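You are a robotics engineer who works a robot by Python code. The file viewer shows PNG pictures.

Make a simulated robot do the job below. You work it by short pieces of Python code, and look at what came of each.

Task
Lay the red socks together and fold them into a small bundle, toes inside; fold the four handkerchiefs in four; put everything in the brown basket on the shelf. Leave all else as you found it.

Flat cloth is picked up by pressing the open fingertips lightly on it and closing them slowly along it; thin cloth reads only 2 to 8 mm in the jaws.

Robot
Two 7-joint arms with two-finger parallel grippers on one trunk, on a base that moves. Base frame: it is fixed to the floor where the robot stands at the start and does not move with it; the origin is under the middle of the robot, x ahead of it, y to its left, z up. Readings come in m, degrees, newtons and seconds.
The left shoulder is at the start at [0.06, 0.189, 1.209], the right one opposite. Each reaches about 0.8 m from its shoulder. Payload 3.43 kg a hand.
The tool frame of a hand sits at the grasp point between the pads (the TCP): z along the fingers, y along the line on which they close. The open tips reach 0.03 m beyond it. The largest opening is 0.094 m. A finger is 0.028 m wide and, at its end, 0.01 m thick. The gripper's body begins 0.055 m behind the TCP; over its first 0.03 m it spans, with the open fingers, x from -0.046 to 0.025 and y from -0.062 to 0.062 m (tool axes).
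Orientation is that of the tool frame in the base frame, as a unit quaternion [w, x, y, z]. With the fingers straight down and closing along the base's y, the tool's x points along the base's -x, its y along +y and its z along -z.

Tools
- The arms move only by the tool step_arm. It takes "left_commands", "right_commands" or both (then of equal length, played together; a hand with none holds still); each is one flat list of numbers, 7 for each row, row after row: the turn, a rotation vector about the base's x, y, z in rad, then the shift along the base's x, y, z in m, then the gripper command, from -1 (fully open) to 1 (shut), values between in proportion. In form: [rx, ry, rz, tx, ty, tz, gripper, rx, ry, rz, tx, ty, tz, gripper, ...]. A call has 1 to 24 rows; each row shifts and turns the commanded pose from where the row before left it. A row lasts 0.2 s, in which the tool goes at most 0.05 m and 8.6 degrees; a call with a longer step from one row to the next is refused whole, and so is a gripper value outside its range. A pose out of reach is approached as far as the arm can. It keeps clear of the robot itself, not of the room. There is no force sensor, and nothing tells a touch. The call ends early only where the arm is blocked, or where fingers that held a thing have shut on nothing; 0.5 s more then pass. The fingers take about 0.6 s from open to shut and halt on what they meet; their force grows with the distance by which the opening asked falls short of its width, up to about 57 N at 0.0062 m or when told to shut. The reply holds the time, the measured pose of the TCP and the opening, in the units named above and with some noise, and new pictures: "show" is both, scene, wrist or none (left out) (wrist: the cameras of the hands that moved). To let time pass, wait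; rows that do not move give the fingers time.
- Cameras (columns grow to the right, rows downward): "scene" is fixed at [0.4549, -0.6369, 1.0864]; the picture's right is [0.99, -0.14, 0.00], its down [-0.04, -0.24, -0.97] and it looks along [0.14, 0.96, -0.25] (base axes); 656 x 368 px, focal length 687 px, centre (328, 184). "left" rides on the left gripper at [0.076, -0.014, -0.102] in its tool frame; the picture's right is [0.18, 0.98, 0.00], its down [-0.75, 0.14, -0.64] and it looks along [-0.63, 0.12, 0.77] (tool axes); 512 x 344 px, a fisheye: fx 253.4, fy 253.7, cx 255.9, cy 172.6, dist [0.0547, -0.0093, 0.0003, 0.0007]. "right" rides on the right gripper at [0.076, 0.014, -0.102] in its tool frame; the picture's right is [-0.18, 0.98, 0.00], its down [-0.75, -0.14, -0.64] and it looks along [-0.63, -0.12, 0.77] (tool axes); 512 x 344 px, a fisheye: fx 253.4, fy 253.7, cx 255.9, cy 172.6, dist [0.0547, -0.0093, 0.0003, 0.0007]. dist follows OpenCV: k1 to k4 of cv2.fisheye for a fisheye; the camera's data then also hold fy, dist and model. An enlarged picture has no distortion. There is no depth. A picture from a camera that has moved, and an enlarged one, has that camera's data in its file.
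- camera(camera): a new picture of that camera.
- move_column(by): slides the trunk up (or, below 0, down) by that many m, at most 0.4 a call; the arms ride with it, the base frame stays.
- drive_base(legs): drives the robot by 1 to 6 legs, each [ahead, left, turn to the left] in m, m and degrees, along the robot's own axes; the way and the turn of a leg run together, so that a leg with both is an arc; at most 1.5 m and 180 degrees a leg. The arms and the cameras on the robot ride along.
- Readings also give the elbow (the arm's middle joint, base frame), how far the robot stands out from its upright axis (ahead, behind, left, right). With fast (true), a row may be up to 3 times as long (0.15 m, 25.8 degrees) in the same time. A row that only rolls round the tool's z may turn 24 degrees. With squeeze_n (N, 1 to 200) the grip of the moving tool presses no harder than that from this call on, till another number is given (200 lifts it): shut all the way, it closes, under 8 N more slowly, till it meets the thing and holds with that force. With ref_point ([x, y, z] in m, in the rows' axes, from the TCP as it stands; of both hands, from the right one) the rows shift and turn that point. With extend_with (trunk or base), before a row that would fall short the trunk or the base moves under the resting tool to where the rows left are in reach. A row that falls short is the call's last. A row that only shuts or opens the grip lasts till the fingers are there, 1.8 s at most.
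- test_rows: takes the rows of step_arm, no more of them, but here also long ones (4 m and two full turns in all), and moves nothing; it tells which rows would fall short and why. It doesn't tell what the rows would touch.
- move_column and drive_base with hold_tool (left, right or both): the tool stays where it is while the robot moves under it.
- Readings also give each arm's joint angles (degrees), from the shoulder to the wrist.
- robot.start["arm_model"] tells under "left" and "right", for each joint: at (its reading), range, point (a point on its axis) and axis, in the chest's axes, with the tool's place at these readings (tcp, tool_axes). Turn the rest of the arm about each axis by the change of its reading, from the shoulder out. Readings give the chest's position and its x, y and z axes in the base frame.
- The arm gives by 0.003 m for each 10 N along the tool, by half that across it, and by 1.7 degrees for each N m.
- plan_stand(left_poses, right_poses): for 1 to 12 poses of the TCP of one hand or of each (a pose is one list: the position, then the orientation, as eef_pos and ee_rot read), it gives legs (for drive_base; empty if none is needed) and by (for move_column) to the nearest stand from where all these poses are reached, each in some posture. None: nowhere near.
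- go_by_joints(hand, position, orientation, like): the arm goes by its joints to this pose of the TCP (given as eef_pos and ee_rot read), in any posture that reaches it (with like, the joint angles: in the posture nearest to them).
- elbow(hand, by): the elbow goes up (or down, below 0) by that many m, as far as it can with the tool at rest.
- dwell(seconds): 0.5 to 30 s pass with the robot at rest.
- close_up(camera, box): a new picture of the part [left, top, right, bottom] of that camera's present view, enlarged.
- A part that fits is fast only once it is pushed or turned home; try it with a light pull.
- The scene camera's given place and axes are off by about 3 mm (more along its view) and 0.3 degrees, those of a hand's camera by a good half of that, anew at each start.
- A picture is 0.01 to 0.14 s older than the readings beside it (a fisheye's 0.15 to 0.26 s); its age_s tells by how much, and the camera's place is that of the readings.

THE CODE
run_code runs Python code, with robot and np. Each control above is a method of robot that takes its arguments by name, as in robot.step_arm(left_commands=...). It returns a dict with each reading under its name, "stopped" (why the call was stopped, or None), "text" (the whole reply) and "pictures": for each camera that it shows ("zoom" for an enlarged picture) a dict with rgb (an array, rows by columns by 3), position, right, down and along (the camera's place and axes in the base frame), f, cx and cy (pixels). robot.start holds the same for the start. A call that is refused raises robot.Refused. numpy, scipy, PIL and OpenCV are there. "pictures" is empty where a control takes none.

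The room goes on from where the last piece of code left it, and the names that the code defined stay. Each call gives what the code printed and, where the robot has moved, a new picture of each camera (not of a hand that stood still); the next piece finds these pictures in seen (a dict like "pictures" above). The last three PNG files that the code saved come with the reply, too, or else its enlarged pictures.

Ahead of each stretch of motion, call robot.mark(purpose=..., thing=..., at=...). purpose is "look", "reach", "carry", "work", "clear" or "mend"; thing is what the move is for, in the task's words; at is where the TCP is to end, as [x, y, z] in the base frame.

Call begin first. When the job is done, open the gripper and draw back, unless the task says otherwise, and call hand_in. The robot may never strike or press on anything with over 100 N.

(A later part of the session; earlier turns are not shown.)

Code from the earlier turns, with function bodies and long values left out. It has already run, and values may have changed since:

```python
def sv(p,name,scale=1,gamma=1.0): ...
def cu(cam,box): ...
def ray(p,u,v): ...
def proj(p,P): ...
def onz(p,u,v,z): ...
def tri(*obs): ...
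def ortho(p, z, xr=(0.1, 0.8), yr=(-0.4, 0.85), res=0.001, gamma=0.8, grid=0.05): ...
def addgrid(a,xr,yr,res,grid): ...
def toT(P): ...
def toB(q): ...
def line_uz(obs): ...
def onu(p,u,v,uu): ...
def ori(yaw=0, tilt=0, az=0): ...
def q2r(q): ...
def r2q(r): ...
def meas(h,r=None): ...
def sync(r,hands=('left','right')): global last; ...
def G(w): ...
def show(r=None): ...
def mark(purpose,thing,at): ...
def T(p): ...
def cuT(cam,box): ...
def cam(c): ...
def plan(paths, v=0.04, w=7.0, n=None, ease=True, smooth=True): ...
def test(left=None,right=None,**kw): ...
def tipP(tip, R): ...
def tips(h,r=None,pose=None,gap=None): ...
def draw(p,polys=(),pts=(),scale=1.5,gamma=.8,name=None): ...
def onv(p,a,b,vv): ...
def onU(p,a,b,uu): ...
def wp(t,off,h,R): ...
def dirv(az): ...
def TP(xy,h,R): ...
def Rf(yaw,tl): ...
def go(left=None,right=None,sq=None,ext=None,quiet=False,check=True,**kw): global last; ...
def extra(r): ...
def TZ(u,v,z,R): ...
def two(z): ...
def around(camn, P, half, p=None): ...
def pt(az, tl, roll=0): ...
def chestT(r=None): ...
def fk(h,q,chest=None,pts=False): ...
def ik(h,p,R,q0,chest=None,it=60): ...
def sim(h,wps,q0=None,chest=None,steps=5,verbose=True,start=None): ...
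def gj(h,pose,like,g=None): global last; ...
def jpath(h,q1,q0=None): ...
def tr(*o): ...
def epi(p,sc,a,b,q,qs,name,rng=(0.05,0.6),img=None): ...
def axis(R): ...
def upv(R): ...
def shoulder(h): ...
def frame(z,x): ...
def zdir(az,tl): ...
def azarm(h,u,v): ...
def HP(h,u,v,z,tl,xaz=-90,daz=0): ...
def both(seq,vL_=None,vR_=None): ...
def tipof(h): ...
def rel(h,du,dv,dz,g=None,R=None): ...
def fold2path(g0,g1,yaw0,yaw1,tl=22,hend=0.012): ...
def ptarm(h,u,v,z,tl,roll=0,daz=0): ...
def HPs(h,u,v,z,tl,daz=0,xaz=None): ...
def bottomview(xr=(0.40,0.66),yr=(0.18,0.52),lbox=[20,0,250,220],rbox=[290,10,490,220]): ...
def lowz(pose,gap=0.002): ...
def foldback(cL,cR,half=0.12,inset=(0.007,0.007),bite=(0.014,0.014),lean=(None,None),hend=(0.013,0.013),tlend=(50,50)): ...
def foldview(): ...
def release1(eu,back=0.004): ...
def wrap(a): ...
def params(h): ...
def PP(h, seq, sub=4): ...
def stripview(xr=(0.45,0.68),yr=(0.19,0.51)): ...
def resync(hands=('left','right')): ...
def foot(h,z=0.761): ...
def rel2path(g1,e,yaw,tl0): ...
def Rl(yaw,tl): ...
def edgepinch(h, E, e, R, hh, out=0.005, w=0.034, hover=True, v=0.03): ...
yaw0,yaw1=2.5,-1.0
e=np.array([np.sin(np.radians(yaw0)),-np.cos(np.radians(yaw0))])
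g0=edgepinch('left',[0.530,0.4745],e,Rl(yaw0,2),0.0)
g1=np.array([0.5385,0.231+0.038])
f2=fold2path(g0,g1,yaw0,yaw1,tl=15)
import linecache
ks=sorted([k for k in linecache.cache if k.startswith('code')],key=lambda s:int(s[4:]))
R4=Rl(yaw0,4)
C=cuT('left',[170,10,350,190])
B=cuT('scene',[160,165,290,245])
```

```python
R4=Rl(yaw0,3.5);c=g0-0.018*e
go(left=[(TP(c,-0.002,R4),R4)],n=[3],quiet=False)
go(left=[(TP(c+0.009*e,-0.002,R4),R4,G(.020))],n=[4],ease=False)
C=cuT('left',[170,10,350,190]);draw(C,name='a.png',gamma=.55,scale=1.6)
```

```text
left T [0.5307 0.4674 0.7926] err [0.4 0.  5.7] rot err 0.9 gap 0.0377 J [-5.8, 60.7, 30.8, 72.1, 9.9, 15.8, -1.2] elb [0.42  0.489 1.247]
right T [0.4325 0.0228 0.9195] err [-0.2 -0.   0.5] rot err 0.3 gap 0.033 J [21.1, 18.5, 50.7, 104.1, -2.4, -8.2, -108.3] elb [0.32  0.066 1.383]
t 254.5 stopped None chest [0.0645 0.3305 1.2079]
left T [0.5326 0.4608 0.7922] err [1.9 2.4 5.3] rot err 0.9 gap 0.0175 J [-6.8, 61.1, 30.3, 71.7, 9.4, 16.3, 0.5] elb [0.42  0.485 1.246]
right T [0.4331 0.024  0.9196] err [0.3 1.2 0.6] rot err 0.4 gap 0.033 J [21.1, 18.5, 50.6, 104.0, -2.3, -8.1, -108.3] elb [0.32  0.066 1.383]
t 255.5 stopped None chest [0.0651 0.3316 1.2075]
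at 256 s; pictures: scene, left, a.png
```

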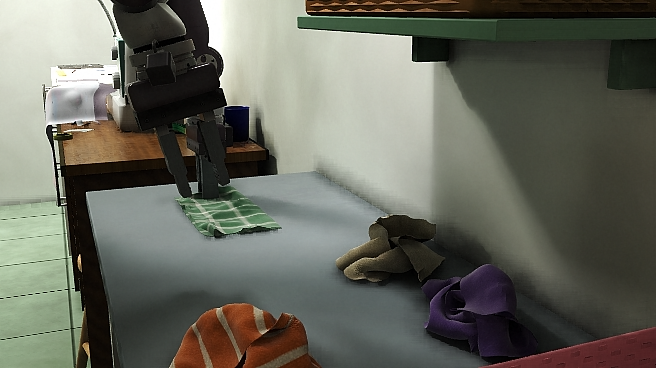

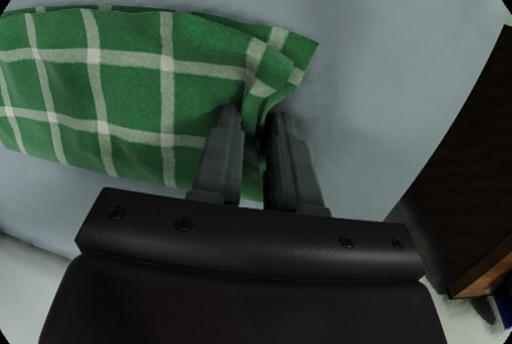

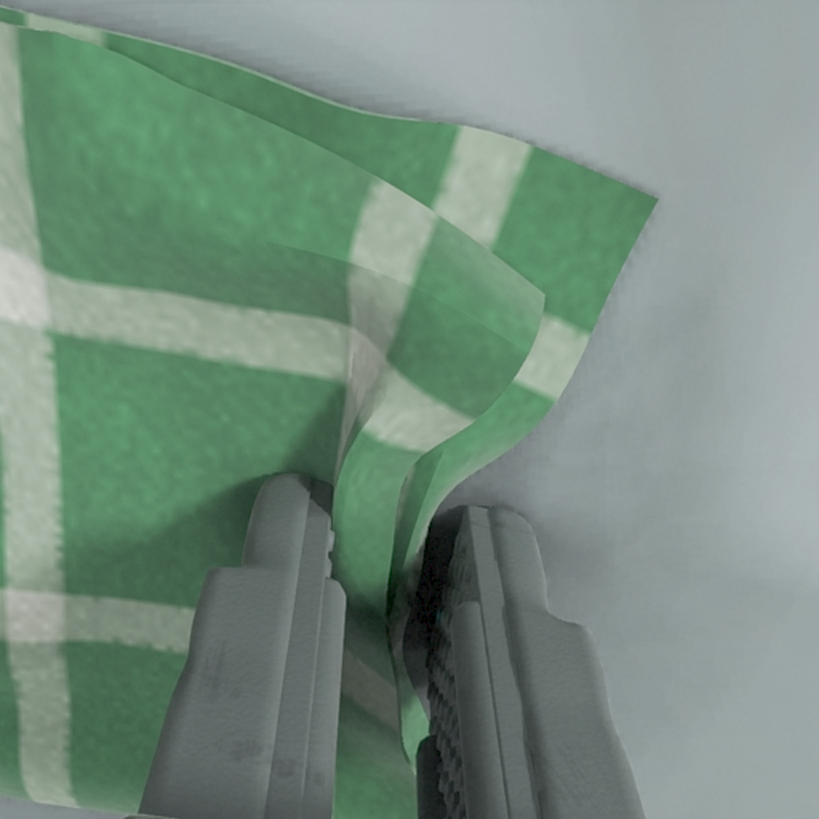

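```python
g0=c+0.017*e
go(left=[(TP(c+0.016*e,-0.001,R4),R4,1),(TP(g0,0.003,R4),R4,1)],n=[3,2],ease=False,smooth=False)
f2=fold2path(g0,g1,yaw0,yaw1,tl=15)
mark('work','green handkerchief',f2[-1][0])
go(left=f2[:1],v=0.022)
C=cuT('left',[150,10,360,190]);draw(C,name='a.png',gamma=.55,scale=1.6)
```

```text
left T [0.5323 0.4508 0.7924] err [1.3 0.4 0.5] rot err 0.4 gap 0.0025 J [-8.0, 60.9, 30.4, 71.7, 10.7, 16.6, 0.5] elb [0.418 0.479 1.247]
right T [0.4339 0.0235 0.9196] err [1.2 0.7 0.6] rot err 0.4 gap 0.033 J [21.1, 18.3, 50.6, 104.2, -2.4, -8.2, -108.3] elb [0.32  0.066 1.383]
t 256.8 stopped None chest [0.0664 0.331  1.2073]
left T [0.5322 0.4381 0.8298] err [0.6 0.7 0.9] rot err 0.5 gap 0.0025 J [-11.8, 55.4, 28.9, 76.4, -3.6, 19.5, 17.6] elb [0.411 0.46  1.279]
right T [0.4339 0.0235 0.9196] err [1.2 0.7 0.6] rot err 0.4 gap 0.033 J [21.1, 18.3, 50.6, 104.2, -2.4, -8.2, -108.2] elb [0.32  0.066 1.383]
t 257.8 stopped None chest [0.0664 0.331  1.2075]
at 258 s; pictures: scene, left, a.png
```

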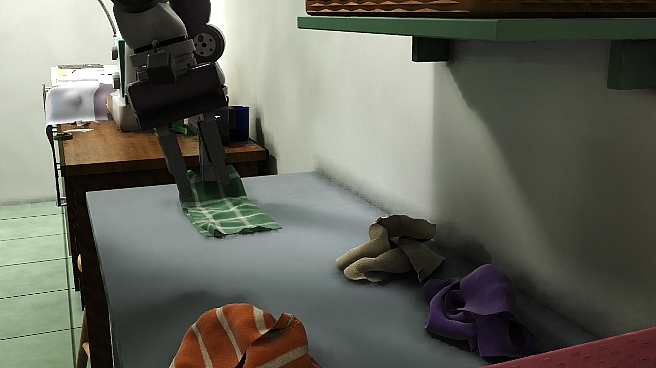

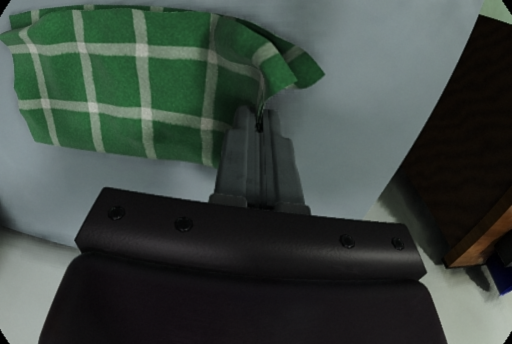

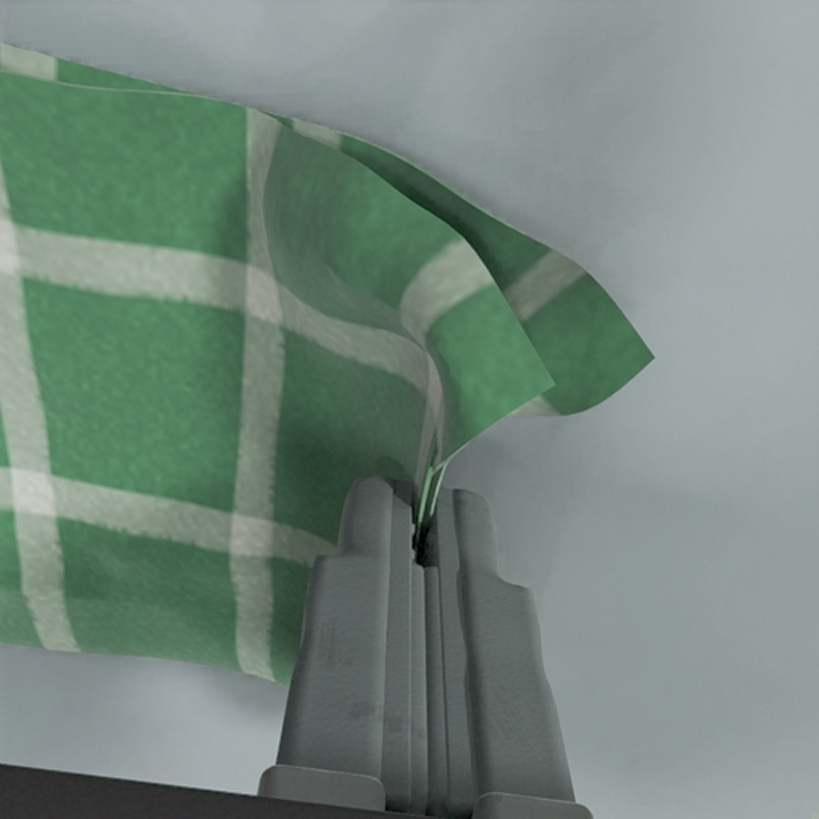

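```python
g1=np.array([0.5385,0.231+0.036]);f2=fold2path(g0,g1,yaw0,yaw1,tl=15)
go(left=f2[1:],v=0.022)
C=cuT('left',[130,0,400,200]);draw(C,name='a.png',gamma=.55,scale=1.6);B=cuT('scene',[160,165,320,255]);draw(B,name='b.png',gamma=.55,scale=1.6)
```

```text
left T [0.5386 0.259  0.8   ] err [ 0.2 -0.3  0. ] rot err 0.3 gap 0.0025 J [-37.2, 83.0, 11.9, 43.8, -15.7, 51.6, 47.2] elb [0.374 0.331 1.179]
right T [0.4337 0.023  0.9195] err [0.9 0.2 0.5] rot err 0.4 gap 0.033 J [21.1, 18.3, 50.7, 104.2, -2.3, -8.3, -108.4] elb [0.32  0.066 1.383]
t 260.6 stopped None chest [0.0666 0.33   1.2075]
at 261 s; pictures: scene, left, a.png, b.png
```

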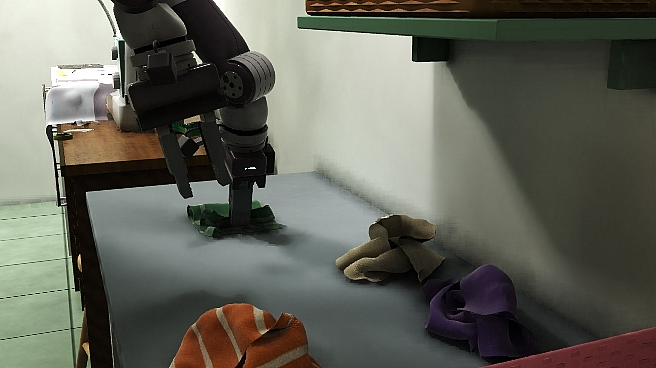

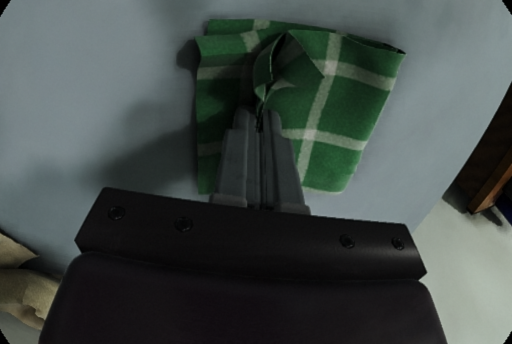

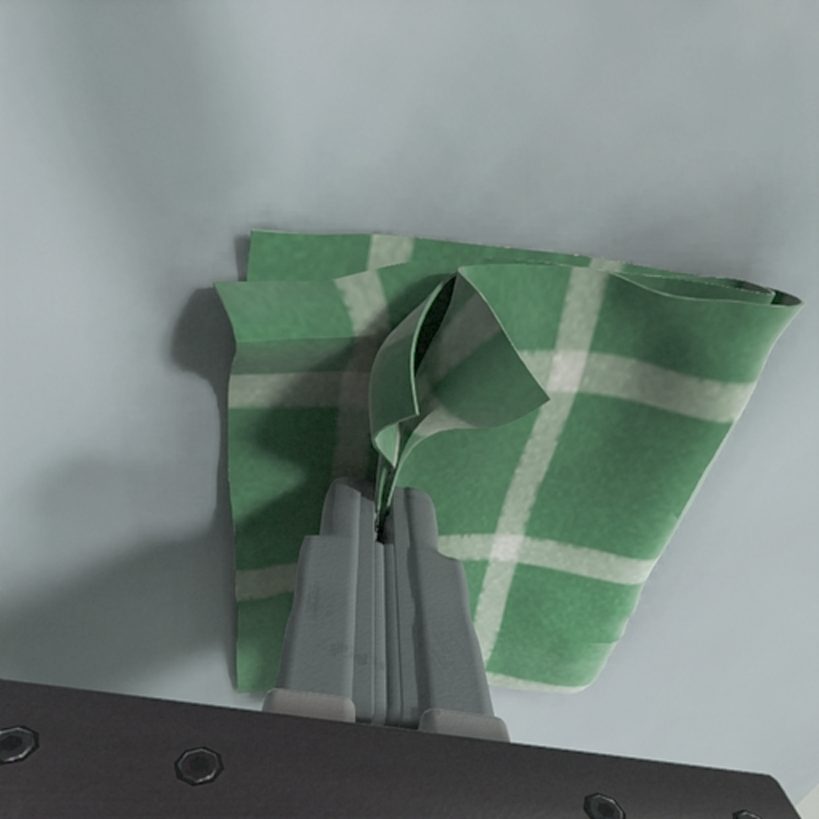

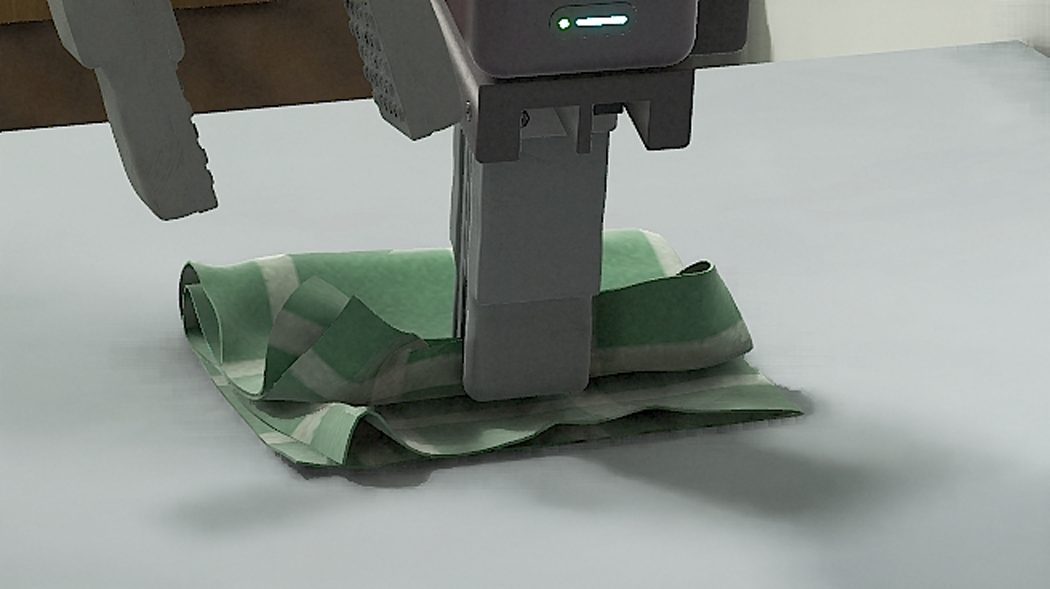

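```python
e1=dirv(-90+yaw1)
r2=rel2path(g1+0.003*e1,e1,yaw1,15)
mark('clear','green handkerchief',r2[-1][0])
go(left=r2,n=[1,3,3,2],quiet=True)
go(left=[TZ(0.53,0.33,0.88,ori(0))],v=0.04)
C=cuT('left',[100,0,400,170]);B=cuT('scene',[170,175,310,255]);draw(B,name='b.png',gamma=.55,scale=1.6)
sv(np.hstack([ortho(C,.766,(0.44,0.64),(0.19,0.39),0.0003,gamma=.6,grid=.02)]),'a.png')
```

```text
left T [0.5309 0.3307 0.9101] err [0.9 0.7 0.1] rot err 0.2 gap 0.0262 J [-24.9, 46.6, 26.4, 76.0, -0.2, 31.0, 25.2] elb [0.376 0.403 1.33 ]
right T [0.4338 0.0233 0.9195] err [1.  0.5 0.5] rot err 0.4 gap 0.033 J [21.1, 18.4, 50.6, 104.2, -2.5, -8.2, -108.2] elb [0.32  0.066 1.383]
t 264.4 stopped None chest [0.0664 0.3308 1.2074]
at 264 s; pictures: scene, left, b.png, a.png
```

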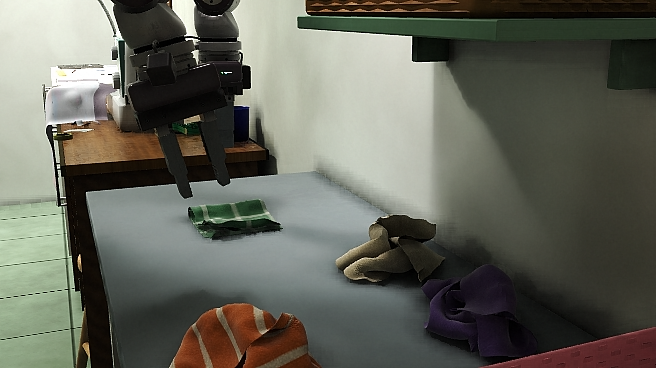

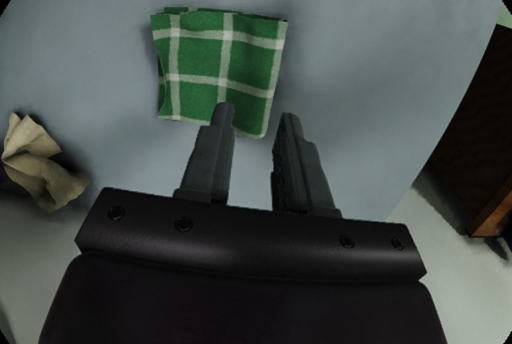

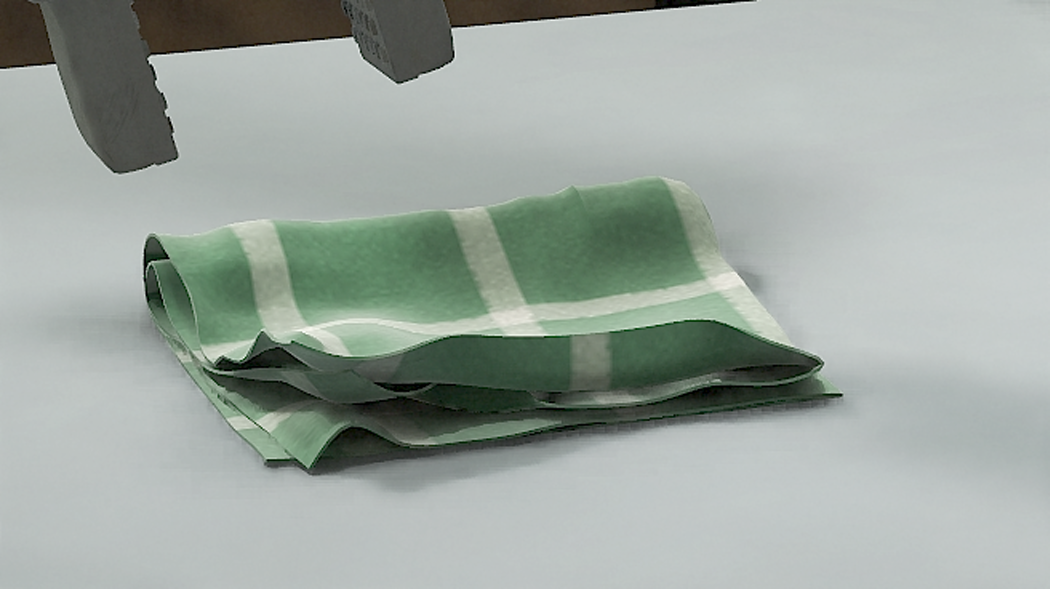

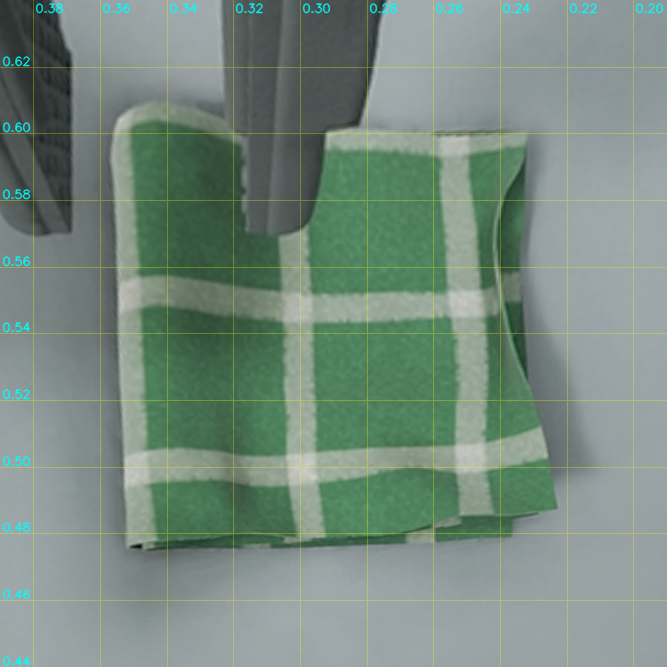

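```python
def RE(az_in,xaz,t=3.5): return frame(zdir(az_in,t),[*dirv(xaz),0])
Rp=RE(180,-90);E=np.array([0.600,0.292]);e=np.array([-1.,0]);wd=0.040
c=E+(wd/2-0.006)*e
Rw=PP('right',[(0.50,0.13,0.875,5,-90,0,G(.036)),(0.565,0.25,0.84,0,-90,0,G(wd))],sub=3)+[(TP(c,0.04,Rp),Rp,G(wd))]
Lw=[TZ(0.53-0.08*a,0.33+0.21*a,0.88+0.04*a,ori(0)) for a in (0.25,0.48,0.66,0.8,0.9,0.96,1)]
mark('reach','green handkerchief',Rw[-1][0])
go(left=Lw,right=Rw,v=0.035)
A=cuT('right',[150,0,400,200]);draw(A,foot('right'),name='a.png',gamma=.55,scale=1.6)
```

```text
left T [0.4511 0.5401 0.9494] err [ 1.1  0.1 -0.6] rot err 0.4 gap 0.0262 J [3.3, 22.4, 37.1, 104.0, -1.5, 16.5, -1.8] elb [0.339 0.532 1.405]
right T [0.5897 0.2927 0.8301] err [1.8 0.7 1.2] rot err 0.2 gap 0.039 J [-17.5, 69.3, 20.6, 52.7, 2.0, 40.7, -74.2] elb [0.417 0.235 1.23 ]
t 267.8 stopped None chest [0.0671 0.3322 1.2075]
at 268 s; pictures: scene, right, left, a.png
```

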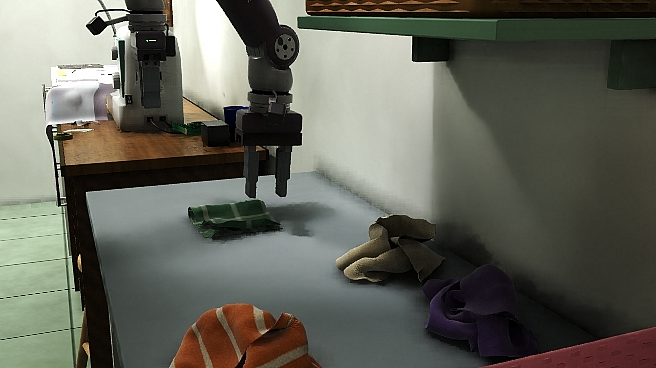

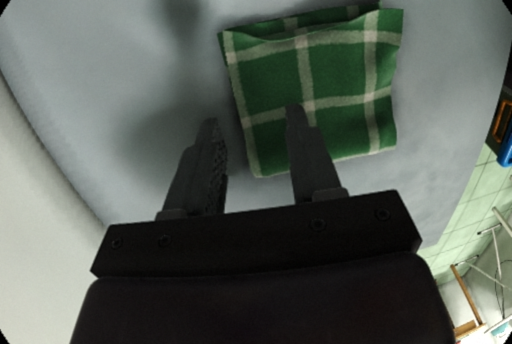

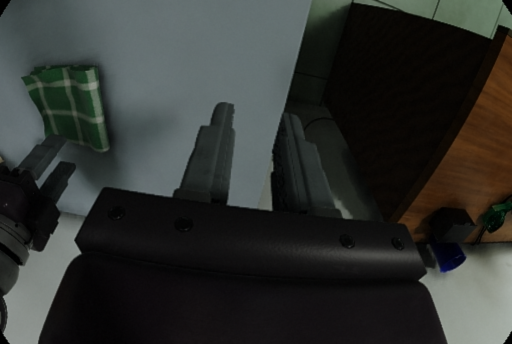

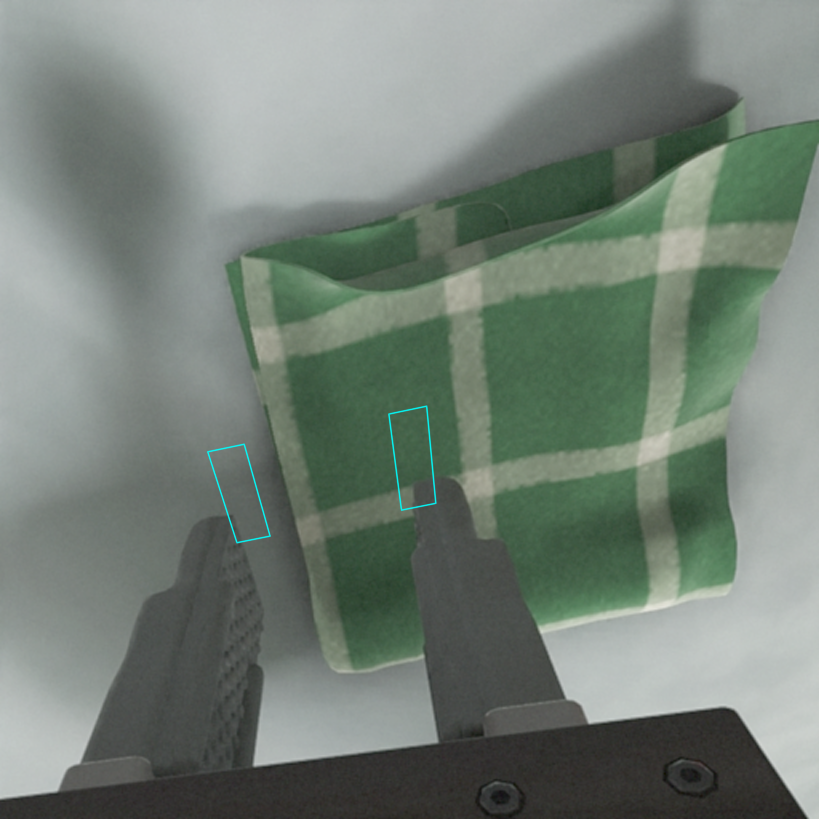

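```python
c=c+0.002*e
go(right=[(TP(c,0.012,Rp),Rp),(TP(c,-0.003,Rp),Rp)],n=[2,2.5])
go(right=[(TP(c+0.010*e,-0.003,Rp),Rp,G(.020))],n=[4],ease=False)
A=cuT('right',[170,30,340,190]);draw(A,name='a.png',gamma=.55,scale=1.6);B=cuT('scene',[190,175,310,255]);draw(B,name='b.png',gamma=.55,scale=1.6)
```

```text
left T [0.4499 0.5401 0.9502] err [-0.1  0.1  0.2] rot err 0.5 gap 0.0262 J [3.4, 22.5, 37.1, 103.9, -1.4, 16.5, -1.9] elb [0.339 0.532 1.405]
right T [0.5864 0.2922 0.7912] err [0.6 0.2 5.3] rot err 0.1 gap 0.0385 J [-17.6, 76.8, 19.2, 47.5, 1.7, 39.7, -73.9] elb [0.418 0.235 1.193]
t 269.0 stopped None chest [0.0647 0.3321 1.2079]
left T [0.4507 0.5406 0.9497] err [ 0.7  0.6 -0.3] rot err 0.4 gap 0.0262 J [3.3, 22.5, 37.1, 104.0, -1.4, 16.5, -1.9] elb [0.339 0.532 1.405]
right T [0.5784 0.2929 0.7908] err [2.6 0.9 4.9] rot err 0.4 gap 0.0182 J [-17.9, 74.4, 21.2, 50.2, 1.9, 37.2, -73.7] elb [0.416 0.237 1.201]
t 270.6 stopped None chest [0.0659 0.3323 1.2077]
at 271 s; pictures: scene, right, a.png, b.png
```

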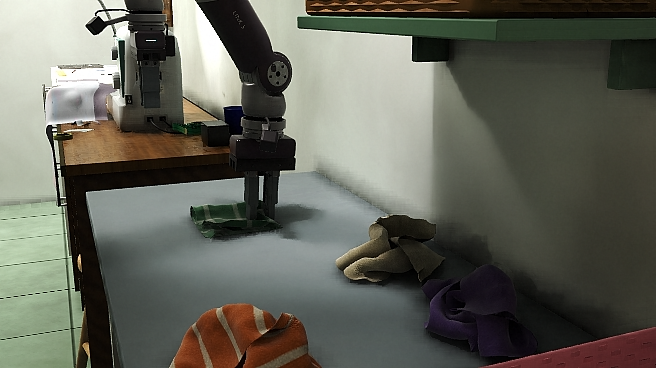

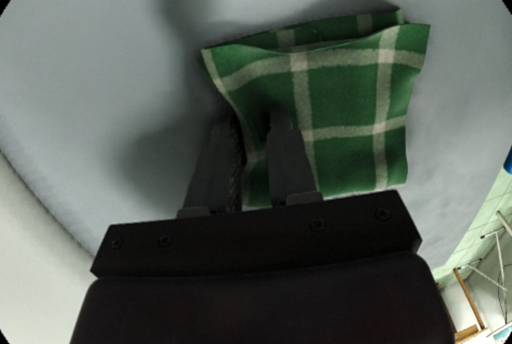

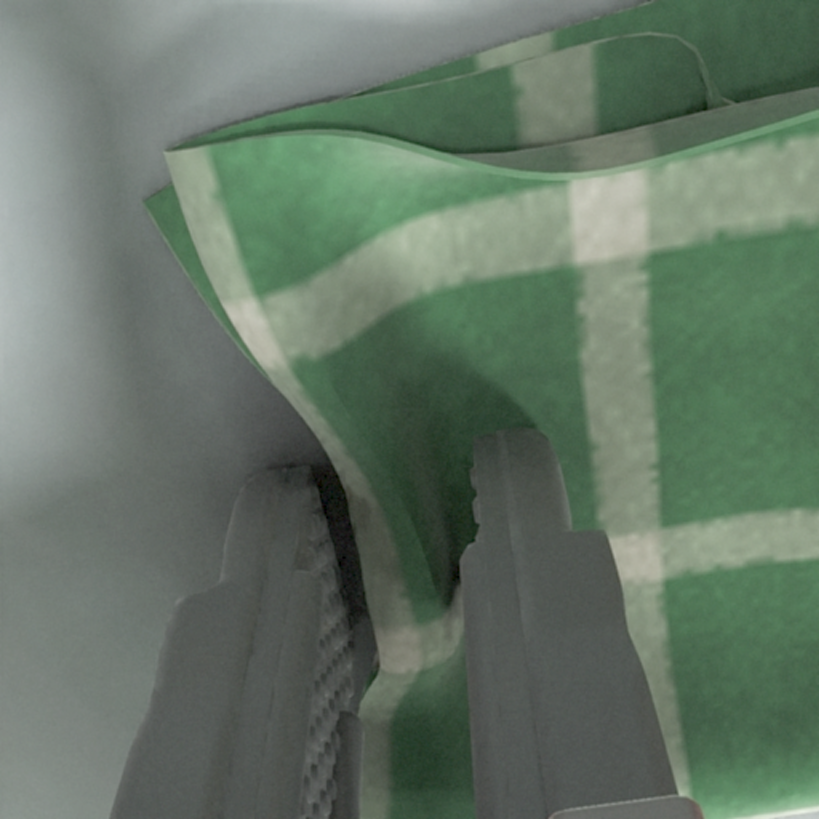

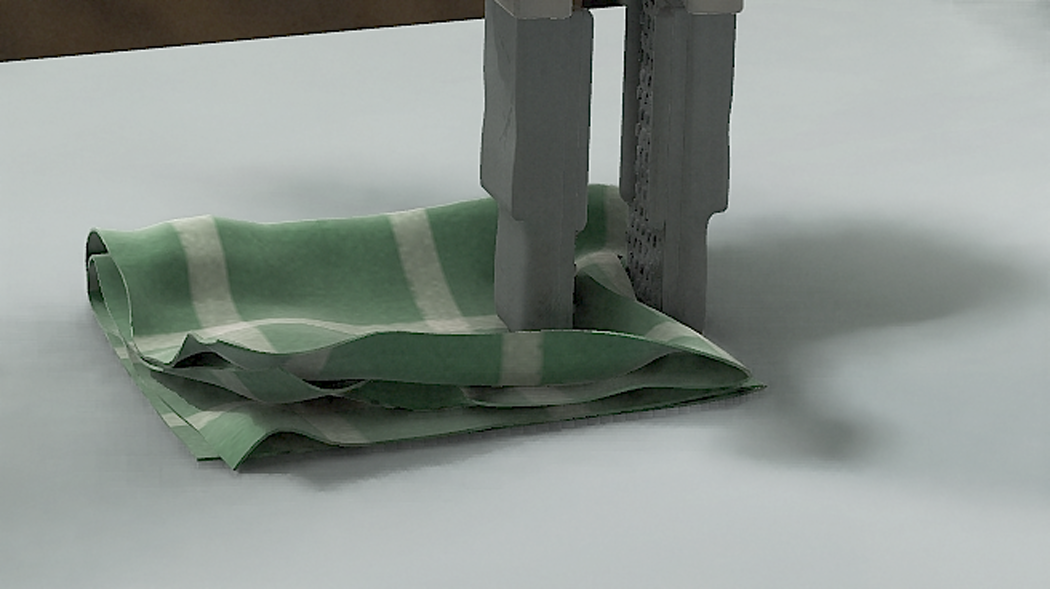

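```python
gp=c+0.019*e
go(right=[(TP(c+0.0175*e,-0.002,Rp),Rp,1),(TP(gp,0.003,Rp),Rp,1)],n=[3,2],ease=False,smooth=False)
mark('carry','green handkerchief',[0.64,-0.11,1.12])
Rv=RE(180,-90,0)
go(right=[(TP(gp+0.012*e,0.045,Rv),Rv)],v=0.02)
A=cuT('right',[170,30,380,210]);draw(A,name='a.png',gamma=.55,scale=1.6);B=cuT('scene',[170,155,310,255]);draw(B,name='b.png',gamma=.55,scale=1.6)
C=cuT('left',[0,40,140,180]);draw(C,name='c.png',gamma=.55,scale=1.4)
```

```text
left T [0.4512 0.5406 0.9497] err [ 1.2  0.6 -0.3] rot err 0.4 gap 0.0262 J [3.4, 22.4, 37.1, 104.0, -1.4, 16.5, -1.9] elb [0.339 0.532 1.405]
right T [0.5683 0.2925 0.793 ] err [1.5 0.5 1.1] rot err 0.4 gap 0.0035 J [-18.2, 71.5, 23.3, 53.2, 2.3, 35.2, -74.2] elb [0.415 0.237 1.21 ]
t 272.2 stopped None chest [0.067  0.3324 1.2073]
left T [0.4514 0.5403 0.9495] err [ 1.4  0.3 -0.5] rot err 0.4 gap 0.0262 J [3.4, 22.4, 37.1, 104.0, -1.4, 16.5, -1.9] elb [0.339 0.532 1.405]
right T [0.5546 0.2918 0.8352] err [ 1.6 -0.2  1.2] rot err 0.4 gap 0.003 J [-19.2, 58.6, 28.8, 64.2, 0.3, 28.5, -71.5] elb [0.404 0.239 1.263]
t 273.5 stopped None chest [0.0671 0.3323 1.2074]
at 273 s; pictures: scene, right, a.png, b.png, c.png
```

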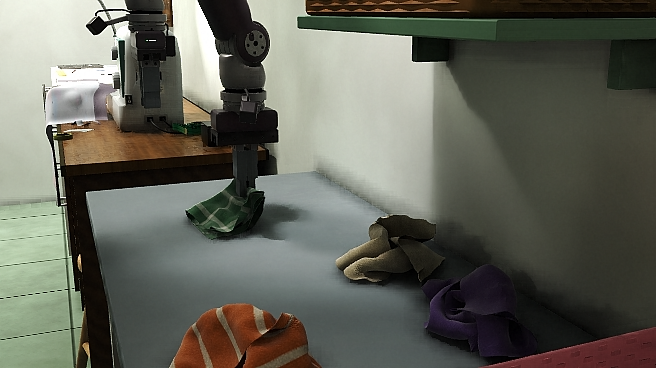

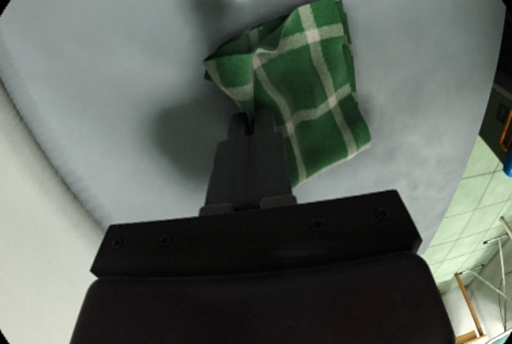

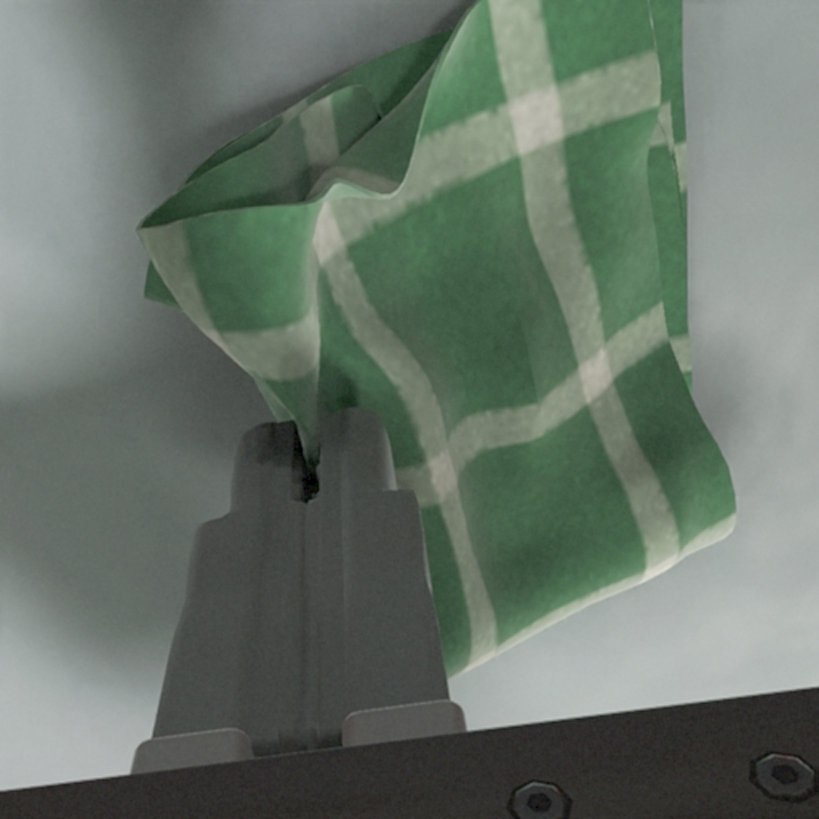

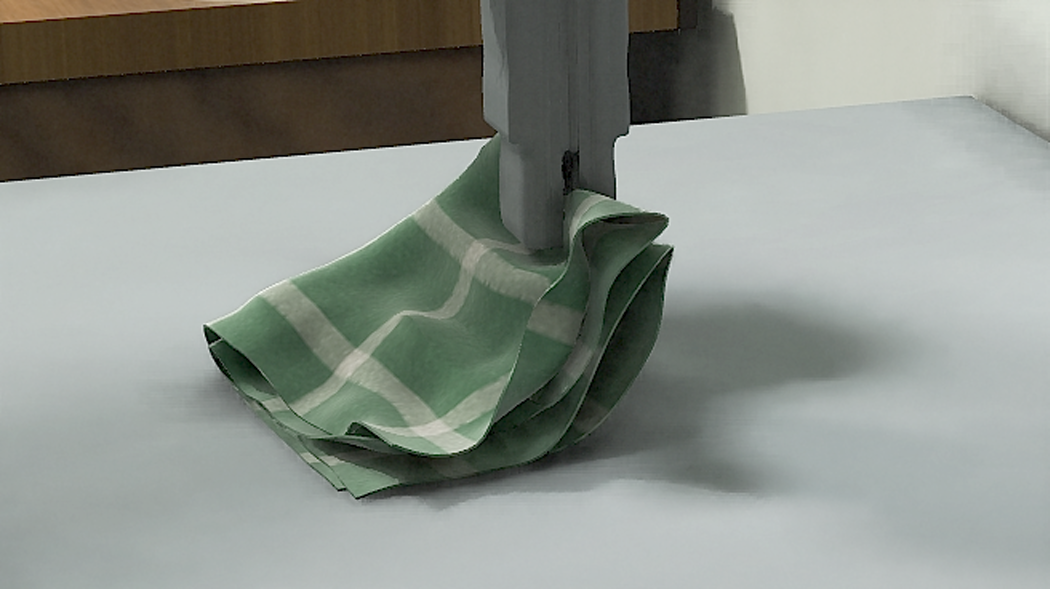

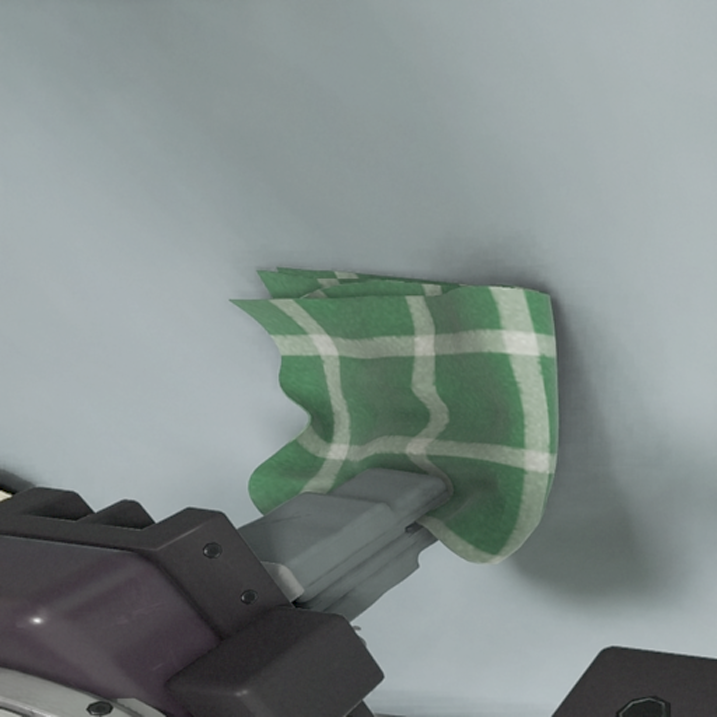

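```python
def bpose(u,v,z,tl,k=0.6): return (u,v,z,tl,-90,-k*azarm('right',u,v))
vb=-0.105
carry=[(0.515,0.285,0.885,0,-90,0),(0.47,0.22,1.0,14,-90,0),(0.47,0.08,1.16,36,-90,0),(0.55,-0.05,1.25,52,-90,0),bpose(0.68,vb,1.245,56,0.3)]
layin=[bpose(0.735,vb,1.20,54),bpose(0.715,vb,1.16,50),bpose(0.69,vb,1.122,45),bpose(0.67,vb,1.100,42)]
print(params('right'))
q=sim('right',[HP('right',*x) for x in carry+layin],steps=8)
t=test(right=PP('right',carry+layin),v=0.035)
```

```text
[np.float64(0.5529999999999999), np.float64(0.292), np.float64(0.804), np.float64(0.0), np.float64(-89.99999999999999), 0.0, 1.0]
right [0.515 0.285 0.915] q [-20.  39.  33.  81.   0.  27. -70.] err 0.0002 wrist [0.515 0.285 1.12 ] elb [0.371 0.233 1.345]
right [0.463 0.218 1.029] q [-13.   5.  39. 110.   0.  12. -78.] err 0.0000 wrist [0.414 0.208 1.228] elb [0.269 0.175 1.456]
right [0.453 0.083 1.184] q [ 10. -18.  22. 131.   0.   9. -98.] err 0.0001 wrist [0.334 0.105 1.35 ] elb [0.121 0.144 1.515]
right [ 0.528 -0.04   1.268] q [  24.   -8.   18.  114.    1.    4. -106.] err 0.0001 wrist [0.381 0.027 1.395] elb [0.159 0.128 1.515]
right [ 0.656 -0.098  1.262] q [  27.    7.   37.   70.   41.   14. -146.] err 0.0001 wrist [ 0.494 -0.048  1.376] elb [0.262 0.072 1.455]
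right [ 0.711 -0.101  1.218] q [  27.   22.   36.   55.   46.   21. -150.] err 0.0002 wrist [ 0.547 -0.076  1.338] elb [0.313 0.045 1.41 ]
right [ 0.692 -0.101  1.179] q [  28.   21.   39.   57.   46.   20. -153.] err 0.0000 wrist [ 0.537 -0.076  1.311] elb [0.311 0.044 1.405]
right [ 0.669 -0.102  1.143] q [  29.   20.   41.   61.   44.   20. -153.] err 0.0000 wrist [ 0.526 -0.078  1.288] elb [0.309 0.042 1.403]
right [ 0.65  -0.102  1.122] q [  29.   19.   43.   63.   43.   19. -154.] err 0.0000 wrist [ 0.515 -0.078  1.275] elb [0.305 0.041 1.402]
N 28 every row is in reach
at 273 s; pictures: scene
```

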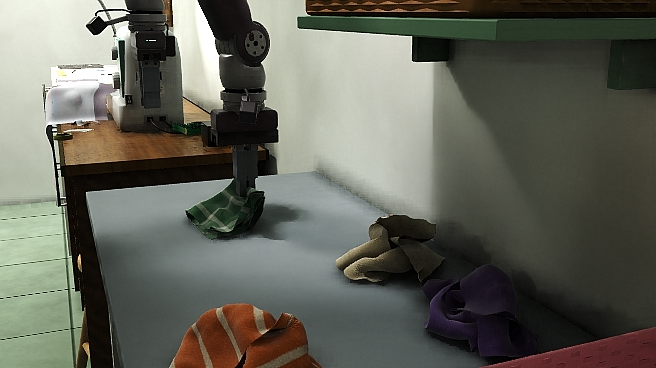

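```python
carry2=carry[:-1]+[bpose(0.66,vb,1.245,54,0.3),bpose(0.725,vb,1.215,52,0.55)]
go(right=PP('right',carry2),v=0.035)
A=cuT('right',[130,0,420,230]);draw(A,name='a.png',gamma=.55,scale=1.6)
```

```text
left T [0.4508 0.5394 0.9501] err [ 0.8 -0.6  0.1] rot err 0.4 gap 0.0262 J [3.4, 21.4, 39.9, 102.0, -1.4, 16.7, -1.9] elb [0.339 0.532 1.405]
right T [ 0.7018 -0.1011  1.2342] err [ 0.  -0.2  0.7] rot err 0.2 gap 0.003 J [27.1, 22.4, 28.3, 61.6, 39.4, 21.4, -144.5] elb [0.307 0.049 1.432]
t 280.3 stopped None chest [0.0664 0.3311 1.2113]
at 280 s; pictures: scene, right, a.png
```

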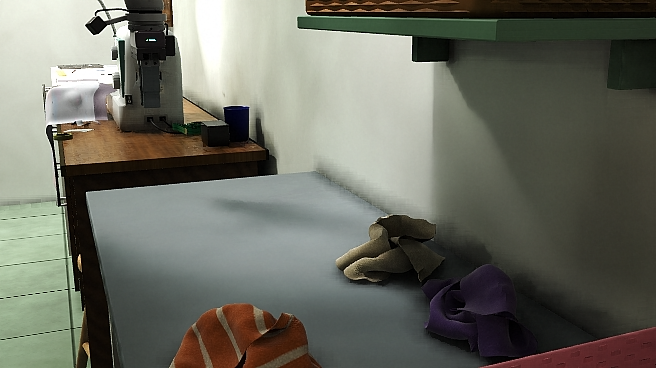

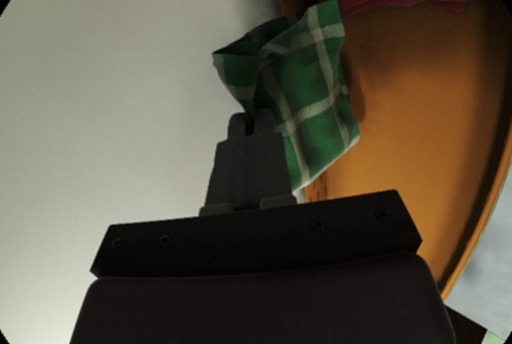

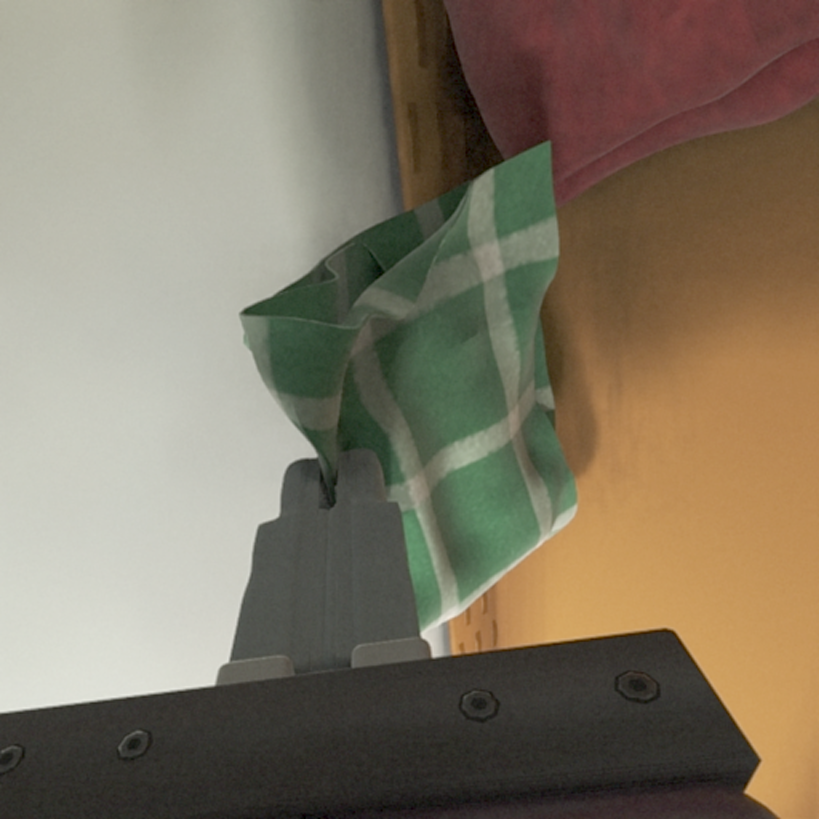

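```python
print(tipof('right'))
for x,y in((550,141),(545,300),(577,515),(241,314)):
    print((x,y),[onz(A,x/1.6,y/1.6,z).round(3) for z in(1.11,1.125,1.14,1.2)])
print('socks edge',[onz(A,x/1.6,y/1.6,1.09).round(3) for x,y in((560,207),(700,140),(819,100))])
print('floor back edge',[onz(A,x/1.6,y/1.6,1.085).round(3) for x,y in((500,600),(470,150))])
```

```text
[ 0.725 -0.105  1.215]
(550, 141) [array([ 0.735, -0.178,  1.11 ]), array([ 0.724, -0.177,  1.125]), array([ 0.714, -0.176,  1.14 ]), array([ 0.671, -0.17 ,  1.2  ])]
(545, 300) [array([ 0.736, -0.135,  1.11 ]), array([ 0.725, -0.137,  1.125]), array([ 0.714, -0.139,  1.14 ]), array([ 0.671, -0.148,  1.2  ])]
(577, 515) [array([ 0.72 , -0.056,  1.11 ]), array([ 0.711, -0.065,  1.125]), array([ 0.701, -0.074,  1.14 ]), array([ 0.663, -0.109,  1.2  ])]
(241, 314) [array([ 0.966, -0.139,  1.11 ]), array([ 0.936, -0.141,  1.125]), array([ 0.906, -0.143,  1.14 ]), array([ 0.788, -0.15 ,  1.2  ])]
socks edge [array([ 0.745, -0.161,  1.09 ]), array([ 0.7 , -0.17,  1.09]), array([ 0.674, -0.171,  1.09 ])]
floor back edge [array([0.782, 0.025, 1.085]), array([ 0.789, -0.185,  1.085])]
at 280 s; pictures: none, as the robot has not moved
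```

```python
vb=-0.088
layin=[bpose(0.748,vb,1.19,55),bpose(0.735,vb,1.165,52),bpose(0.70,vb,1.132,47),bpose(0.666,vb,1.102,42)]
mark('carry','green handkerchief',HP('right',*layin[-1])[0])
go(right=PP('right',layin,sub=2),v=0.018)
A=cuT('right',[110,0,400,230]);draw(A,name='a.png',gamma=.55,scale=1.6)
```

```text
left T [0.4511 0.5393 0.9501] err [ 1.1 -0.7  0.1] rot err 0.4 gap 0.0262 J [3.4, 21.5, 39.9, 101.9, -1.4, 16.7, -1.9] elb [0.339 0.532 1.405]
right T [ 0.6474 -0.0847  1.1251] err [1.3 0.  0.8] rot err 0.3 gap 0.003 J [27.9, 16.5, 43.5, 66.8, 45.7, 17.8, -155.6] elb [0.301 0.048 1.413]
t 282.7 stopped None chest [0.0664 0.331  1.2113]
at 283 s; pictures: scene, right, a.png
```

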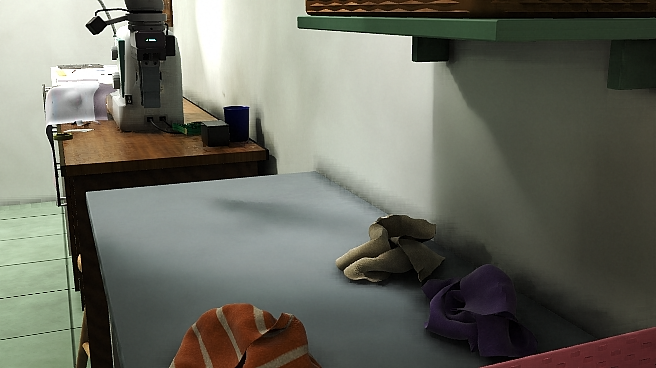

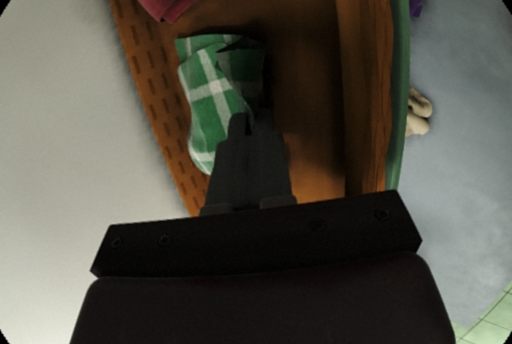

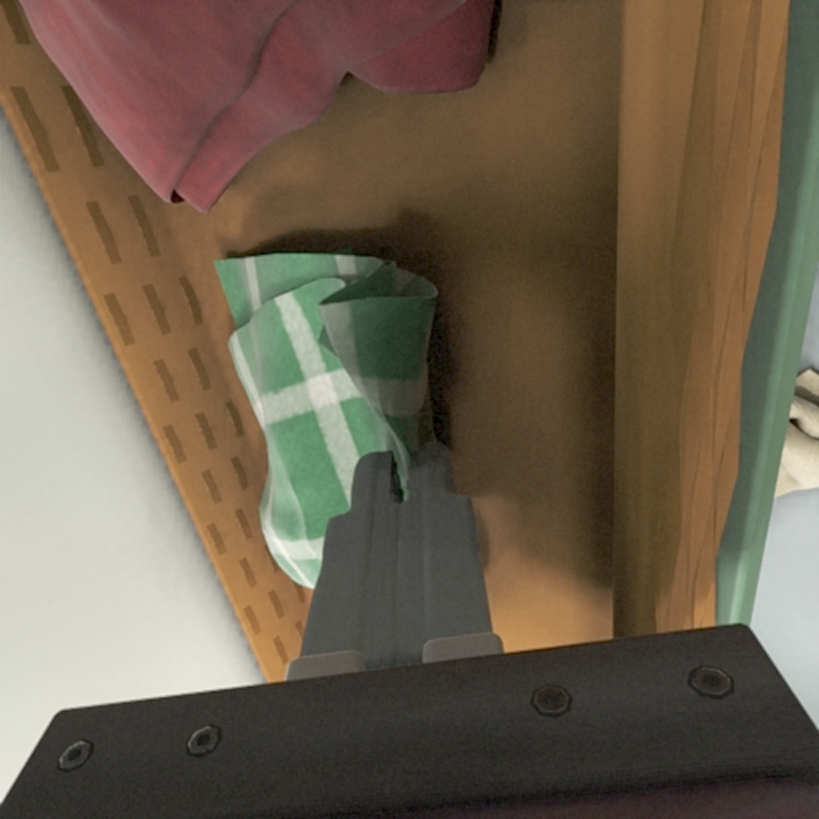

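```python
for nm,(x,y),z in(('far right',(215,260),1.09),('far mid',(232,345),1.095),('far left',(300,585),1.10),('ear',(320,303),1.12),('near right',(437,293),1.10),('rim',(615,400),1.122),('rim',(618,100),1.122),('rim out',(690,400),1.122),('back floor',(240,400),1.085)):
    print(nm,onz(A,x/1.6,y/1.6,z).round(3))
sv(ortho(A,1.09,(0.58,0.80),(-0.2,0.03),0.0004,gamma=.55,grid=.02),'a.png')
```

```text
far right [ 0.753 -0.149  1.09 ]
far mid [ 0.751 -0.124  1.095]
far left [ 0.754 -0.025  1.1  ]
ear [ 0.665 -0.138  1.12 ]
near right [ 0.651 -0.135  1.1  ]
rim [ 0.6   -0.123  1.122]
rim [ 0.601 -0.156  1.122]
rim out [ 0.59  -0.123  1.122]
back floor [ 0.778 -0.1    1.085]
at 283 s; pictures: a.png
```

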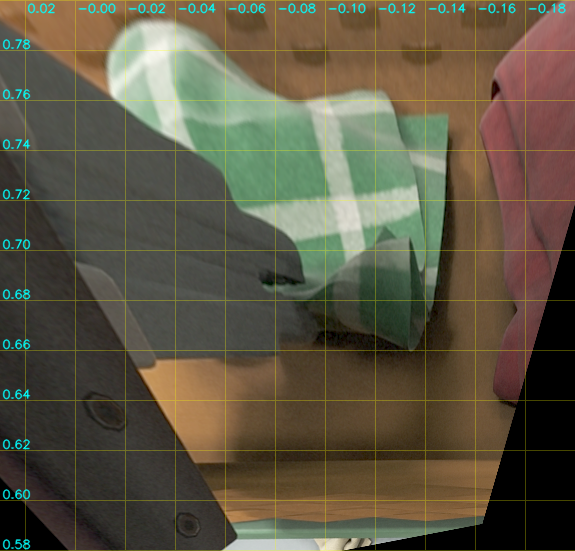

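```python
def relseq(u,v,z):
    return [bpose(u-0.002,v,z-0.001,41)+(G(.007),),bpose(u-0.009,v,z,35)+(G(.014),),bpose(u-0.021,v,z+0.003,29)+(G(.014),),bpose(u-0.034,v,z+0.05,33,0.4)+(G(.014),)]
rs=relseq(0.666,vb,1.102)
mark('clear','green handkerchief',[0.58,vb,1.22])
go(right=[HP('right',*x[:6])+(x[6],) for x in rs]+[HP('right',0.60,vb,1.20,36,-90,0)+(G(.03),)],n=[1,2,2,2,2])
A=cuT('right',[110,0,400,230]);draw(A,name='a.png',gamma=.55,scale=1.6);sv(ortho(A,1.095,(0.58,0.80),(-0.2,0.03),0.0004,gamma=.55,grid=.02),'b.png')
```

```text
left T [0.4513 0.5394 0.9499] err [ 1.3 -0.6 -0.1] rot err 0.4 gap 0.0262 J [3.4, 21.6, 39.8, 101.8, -1.4, 16.8, -1.9] elb [0.339 0.532 1.405]
right T [ 0.5851 -0.0798  1.225 ] err [1.  0.5 0.7] rot err 0.3 gap 0.0297 J [25.7, 6.4, 26.6, 83.8, 0.3, 27.4, -111.8] elb [0.243 0.085 1.484]
t 284.9 stopped None chest [0.0663 0.3312 1.2113]
at 285 s; pictures: scene, right, a.png, b.png
```

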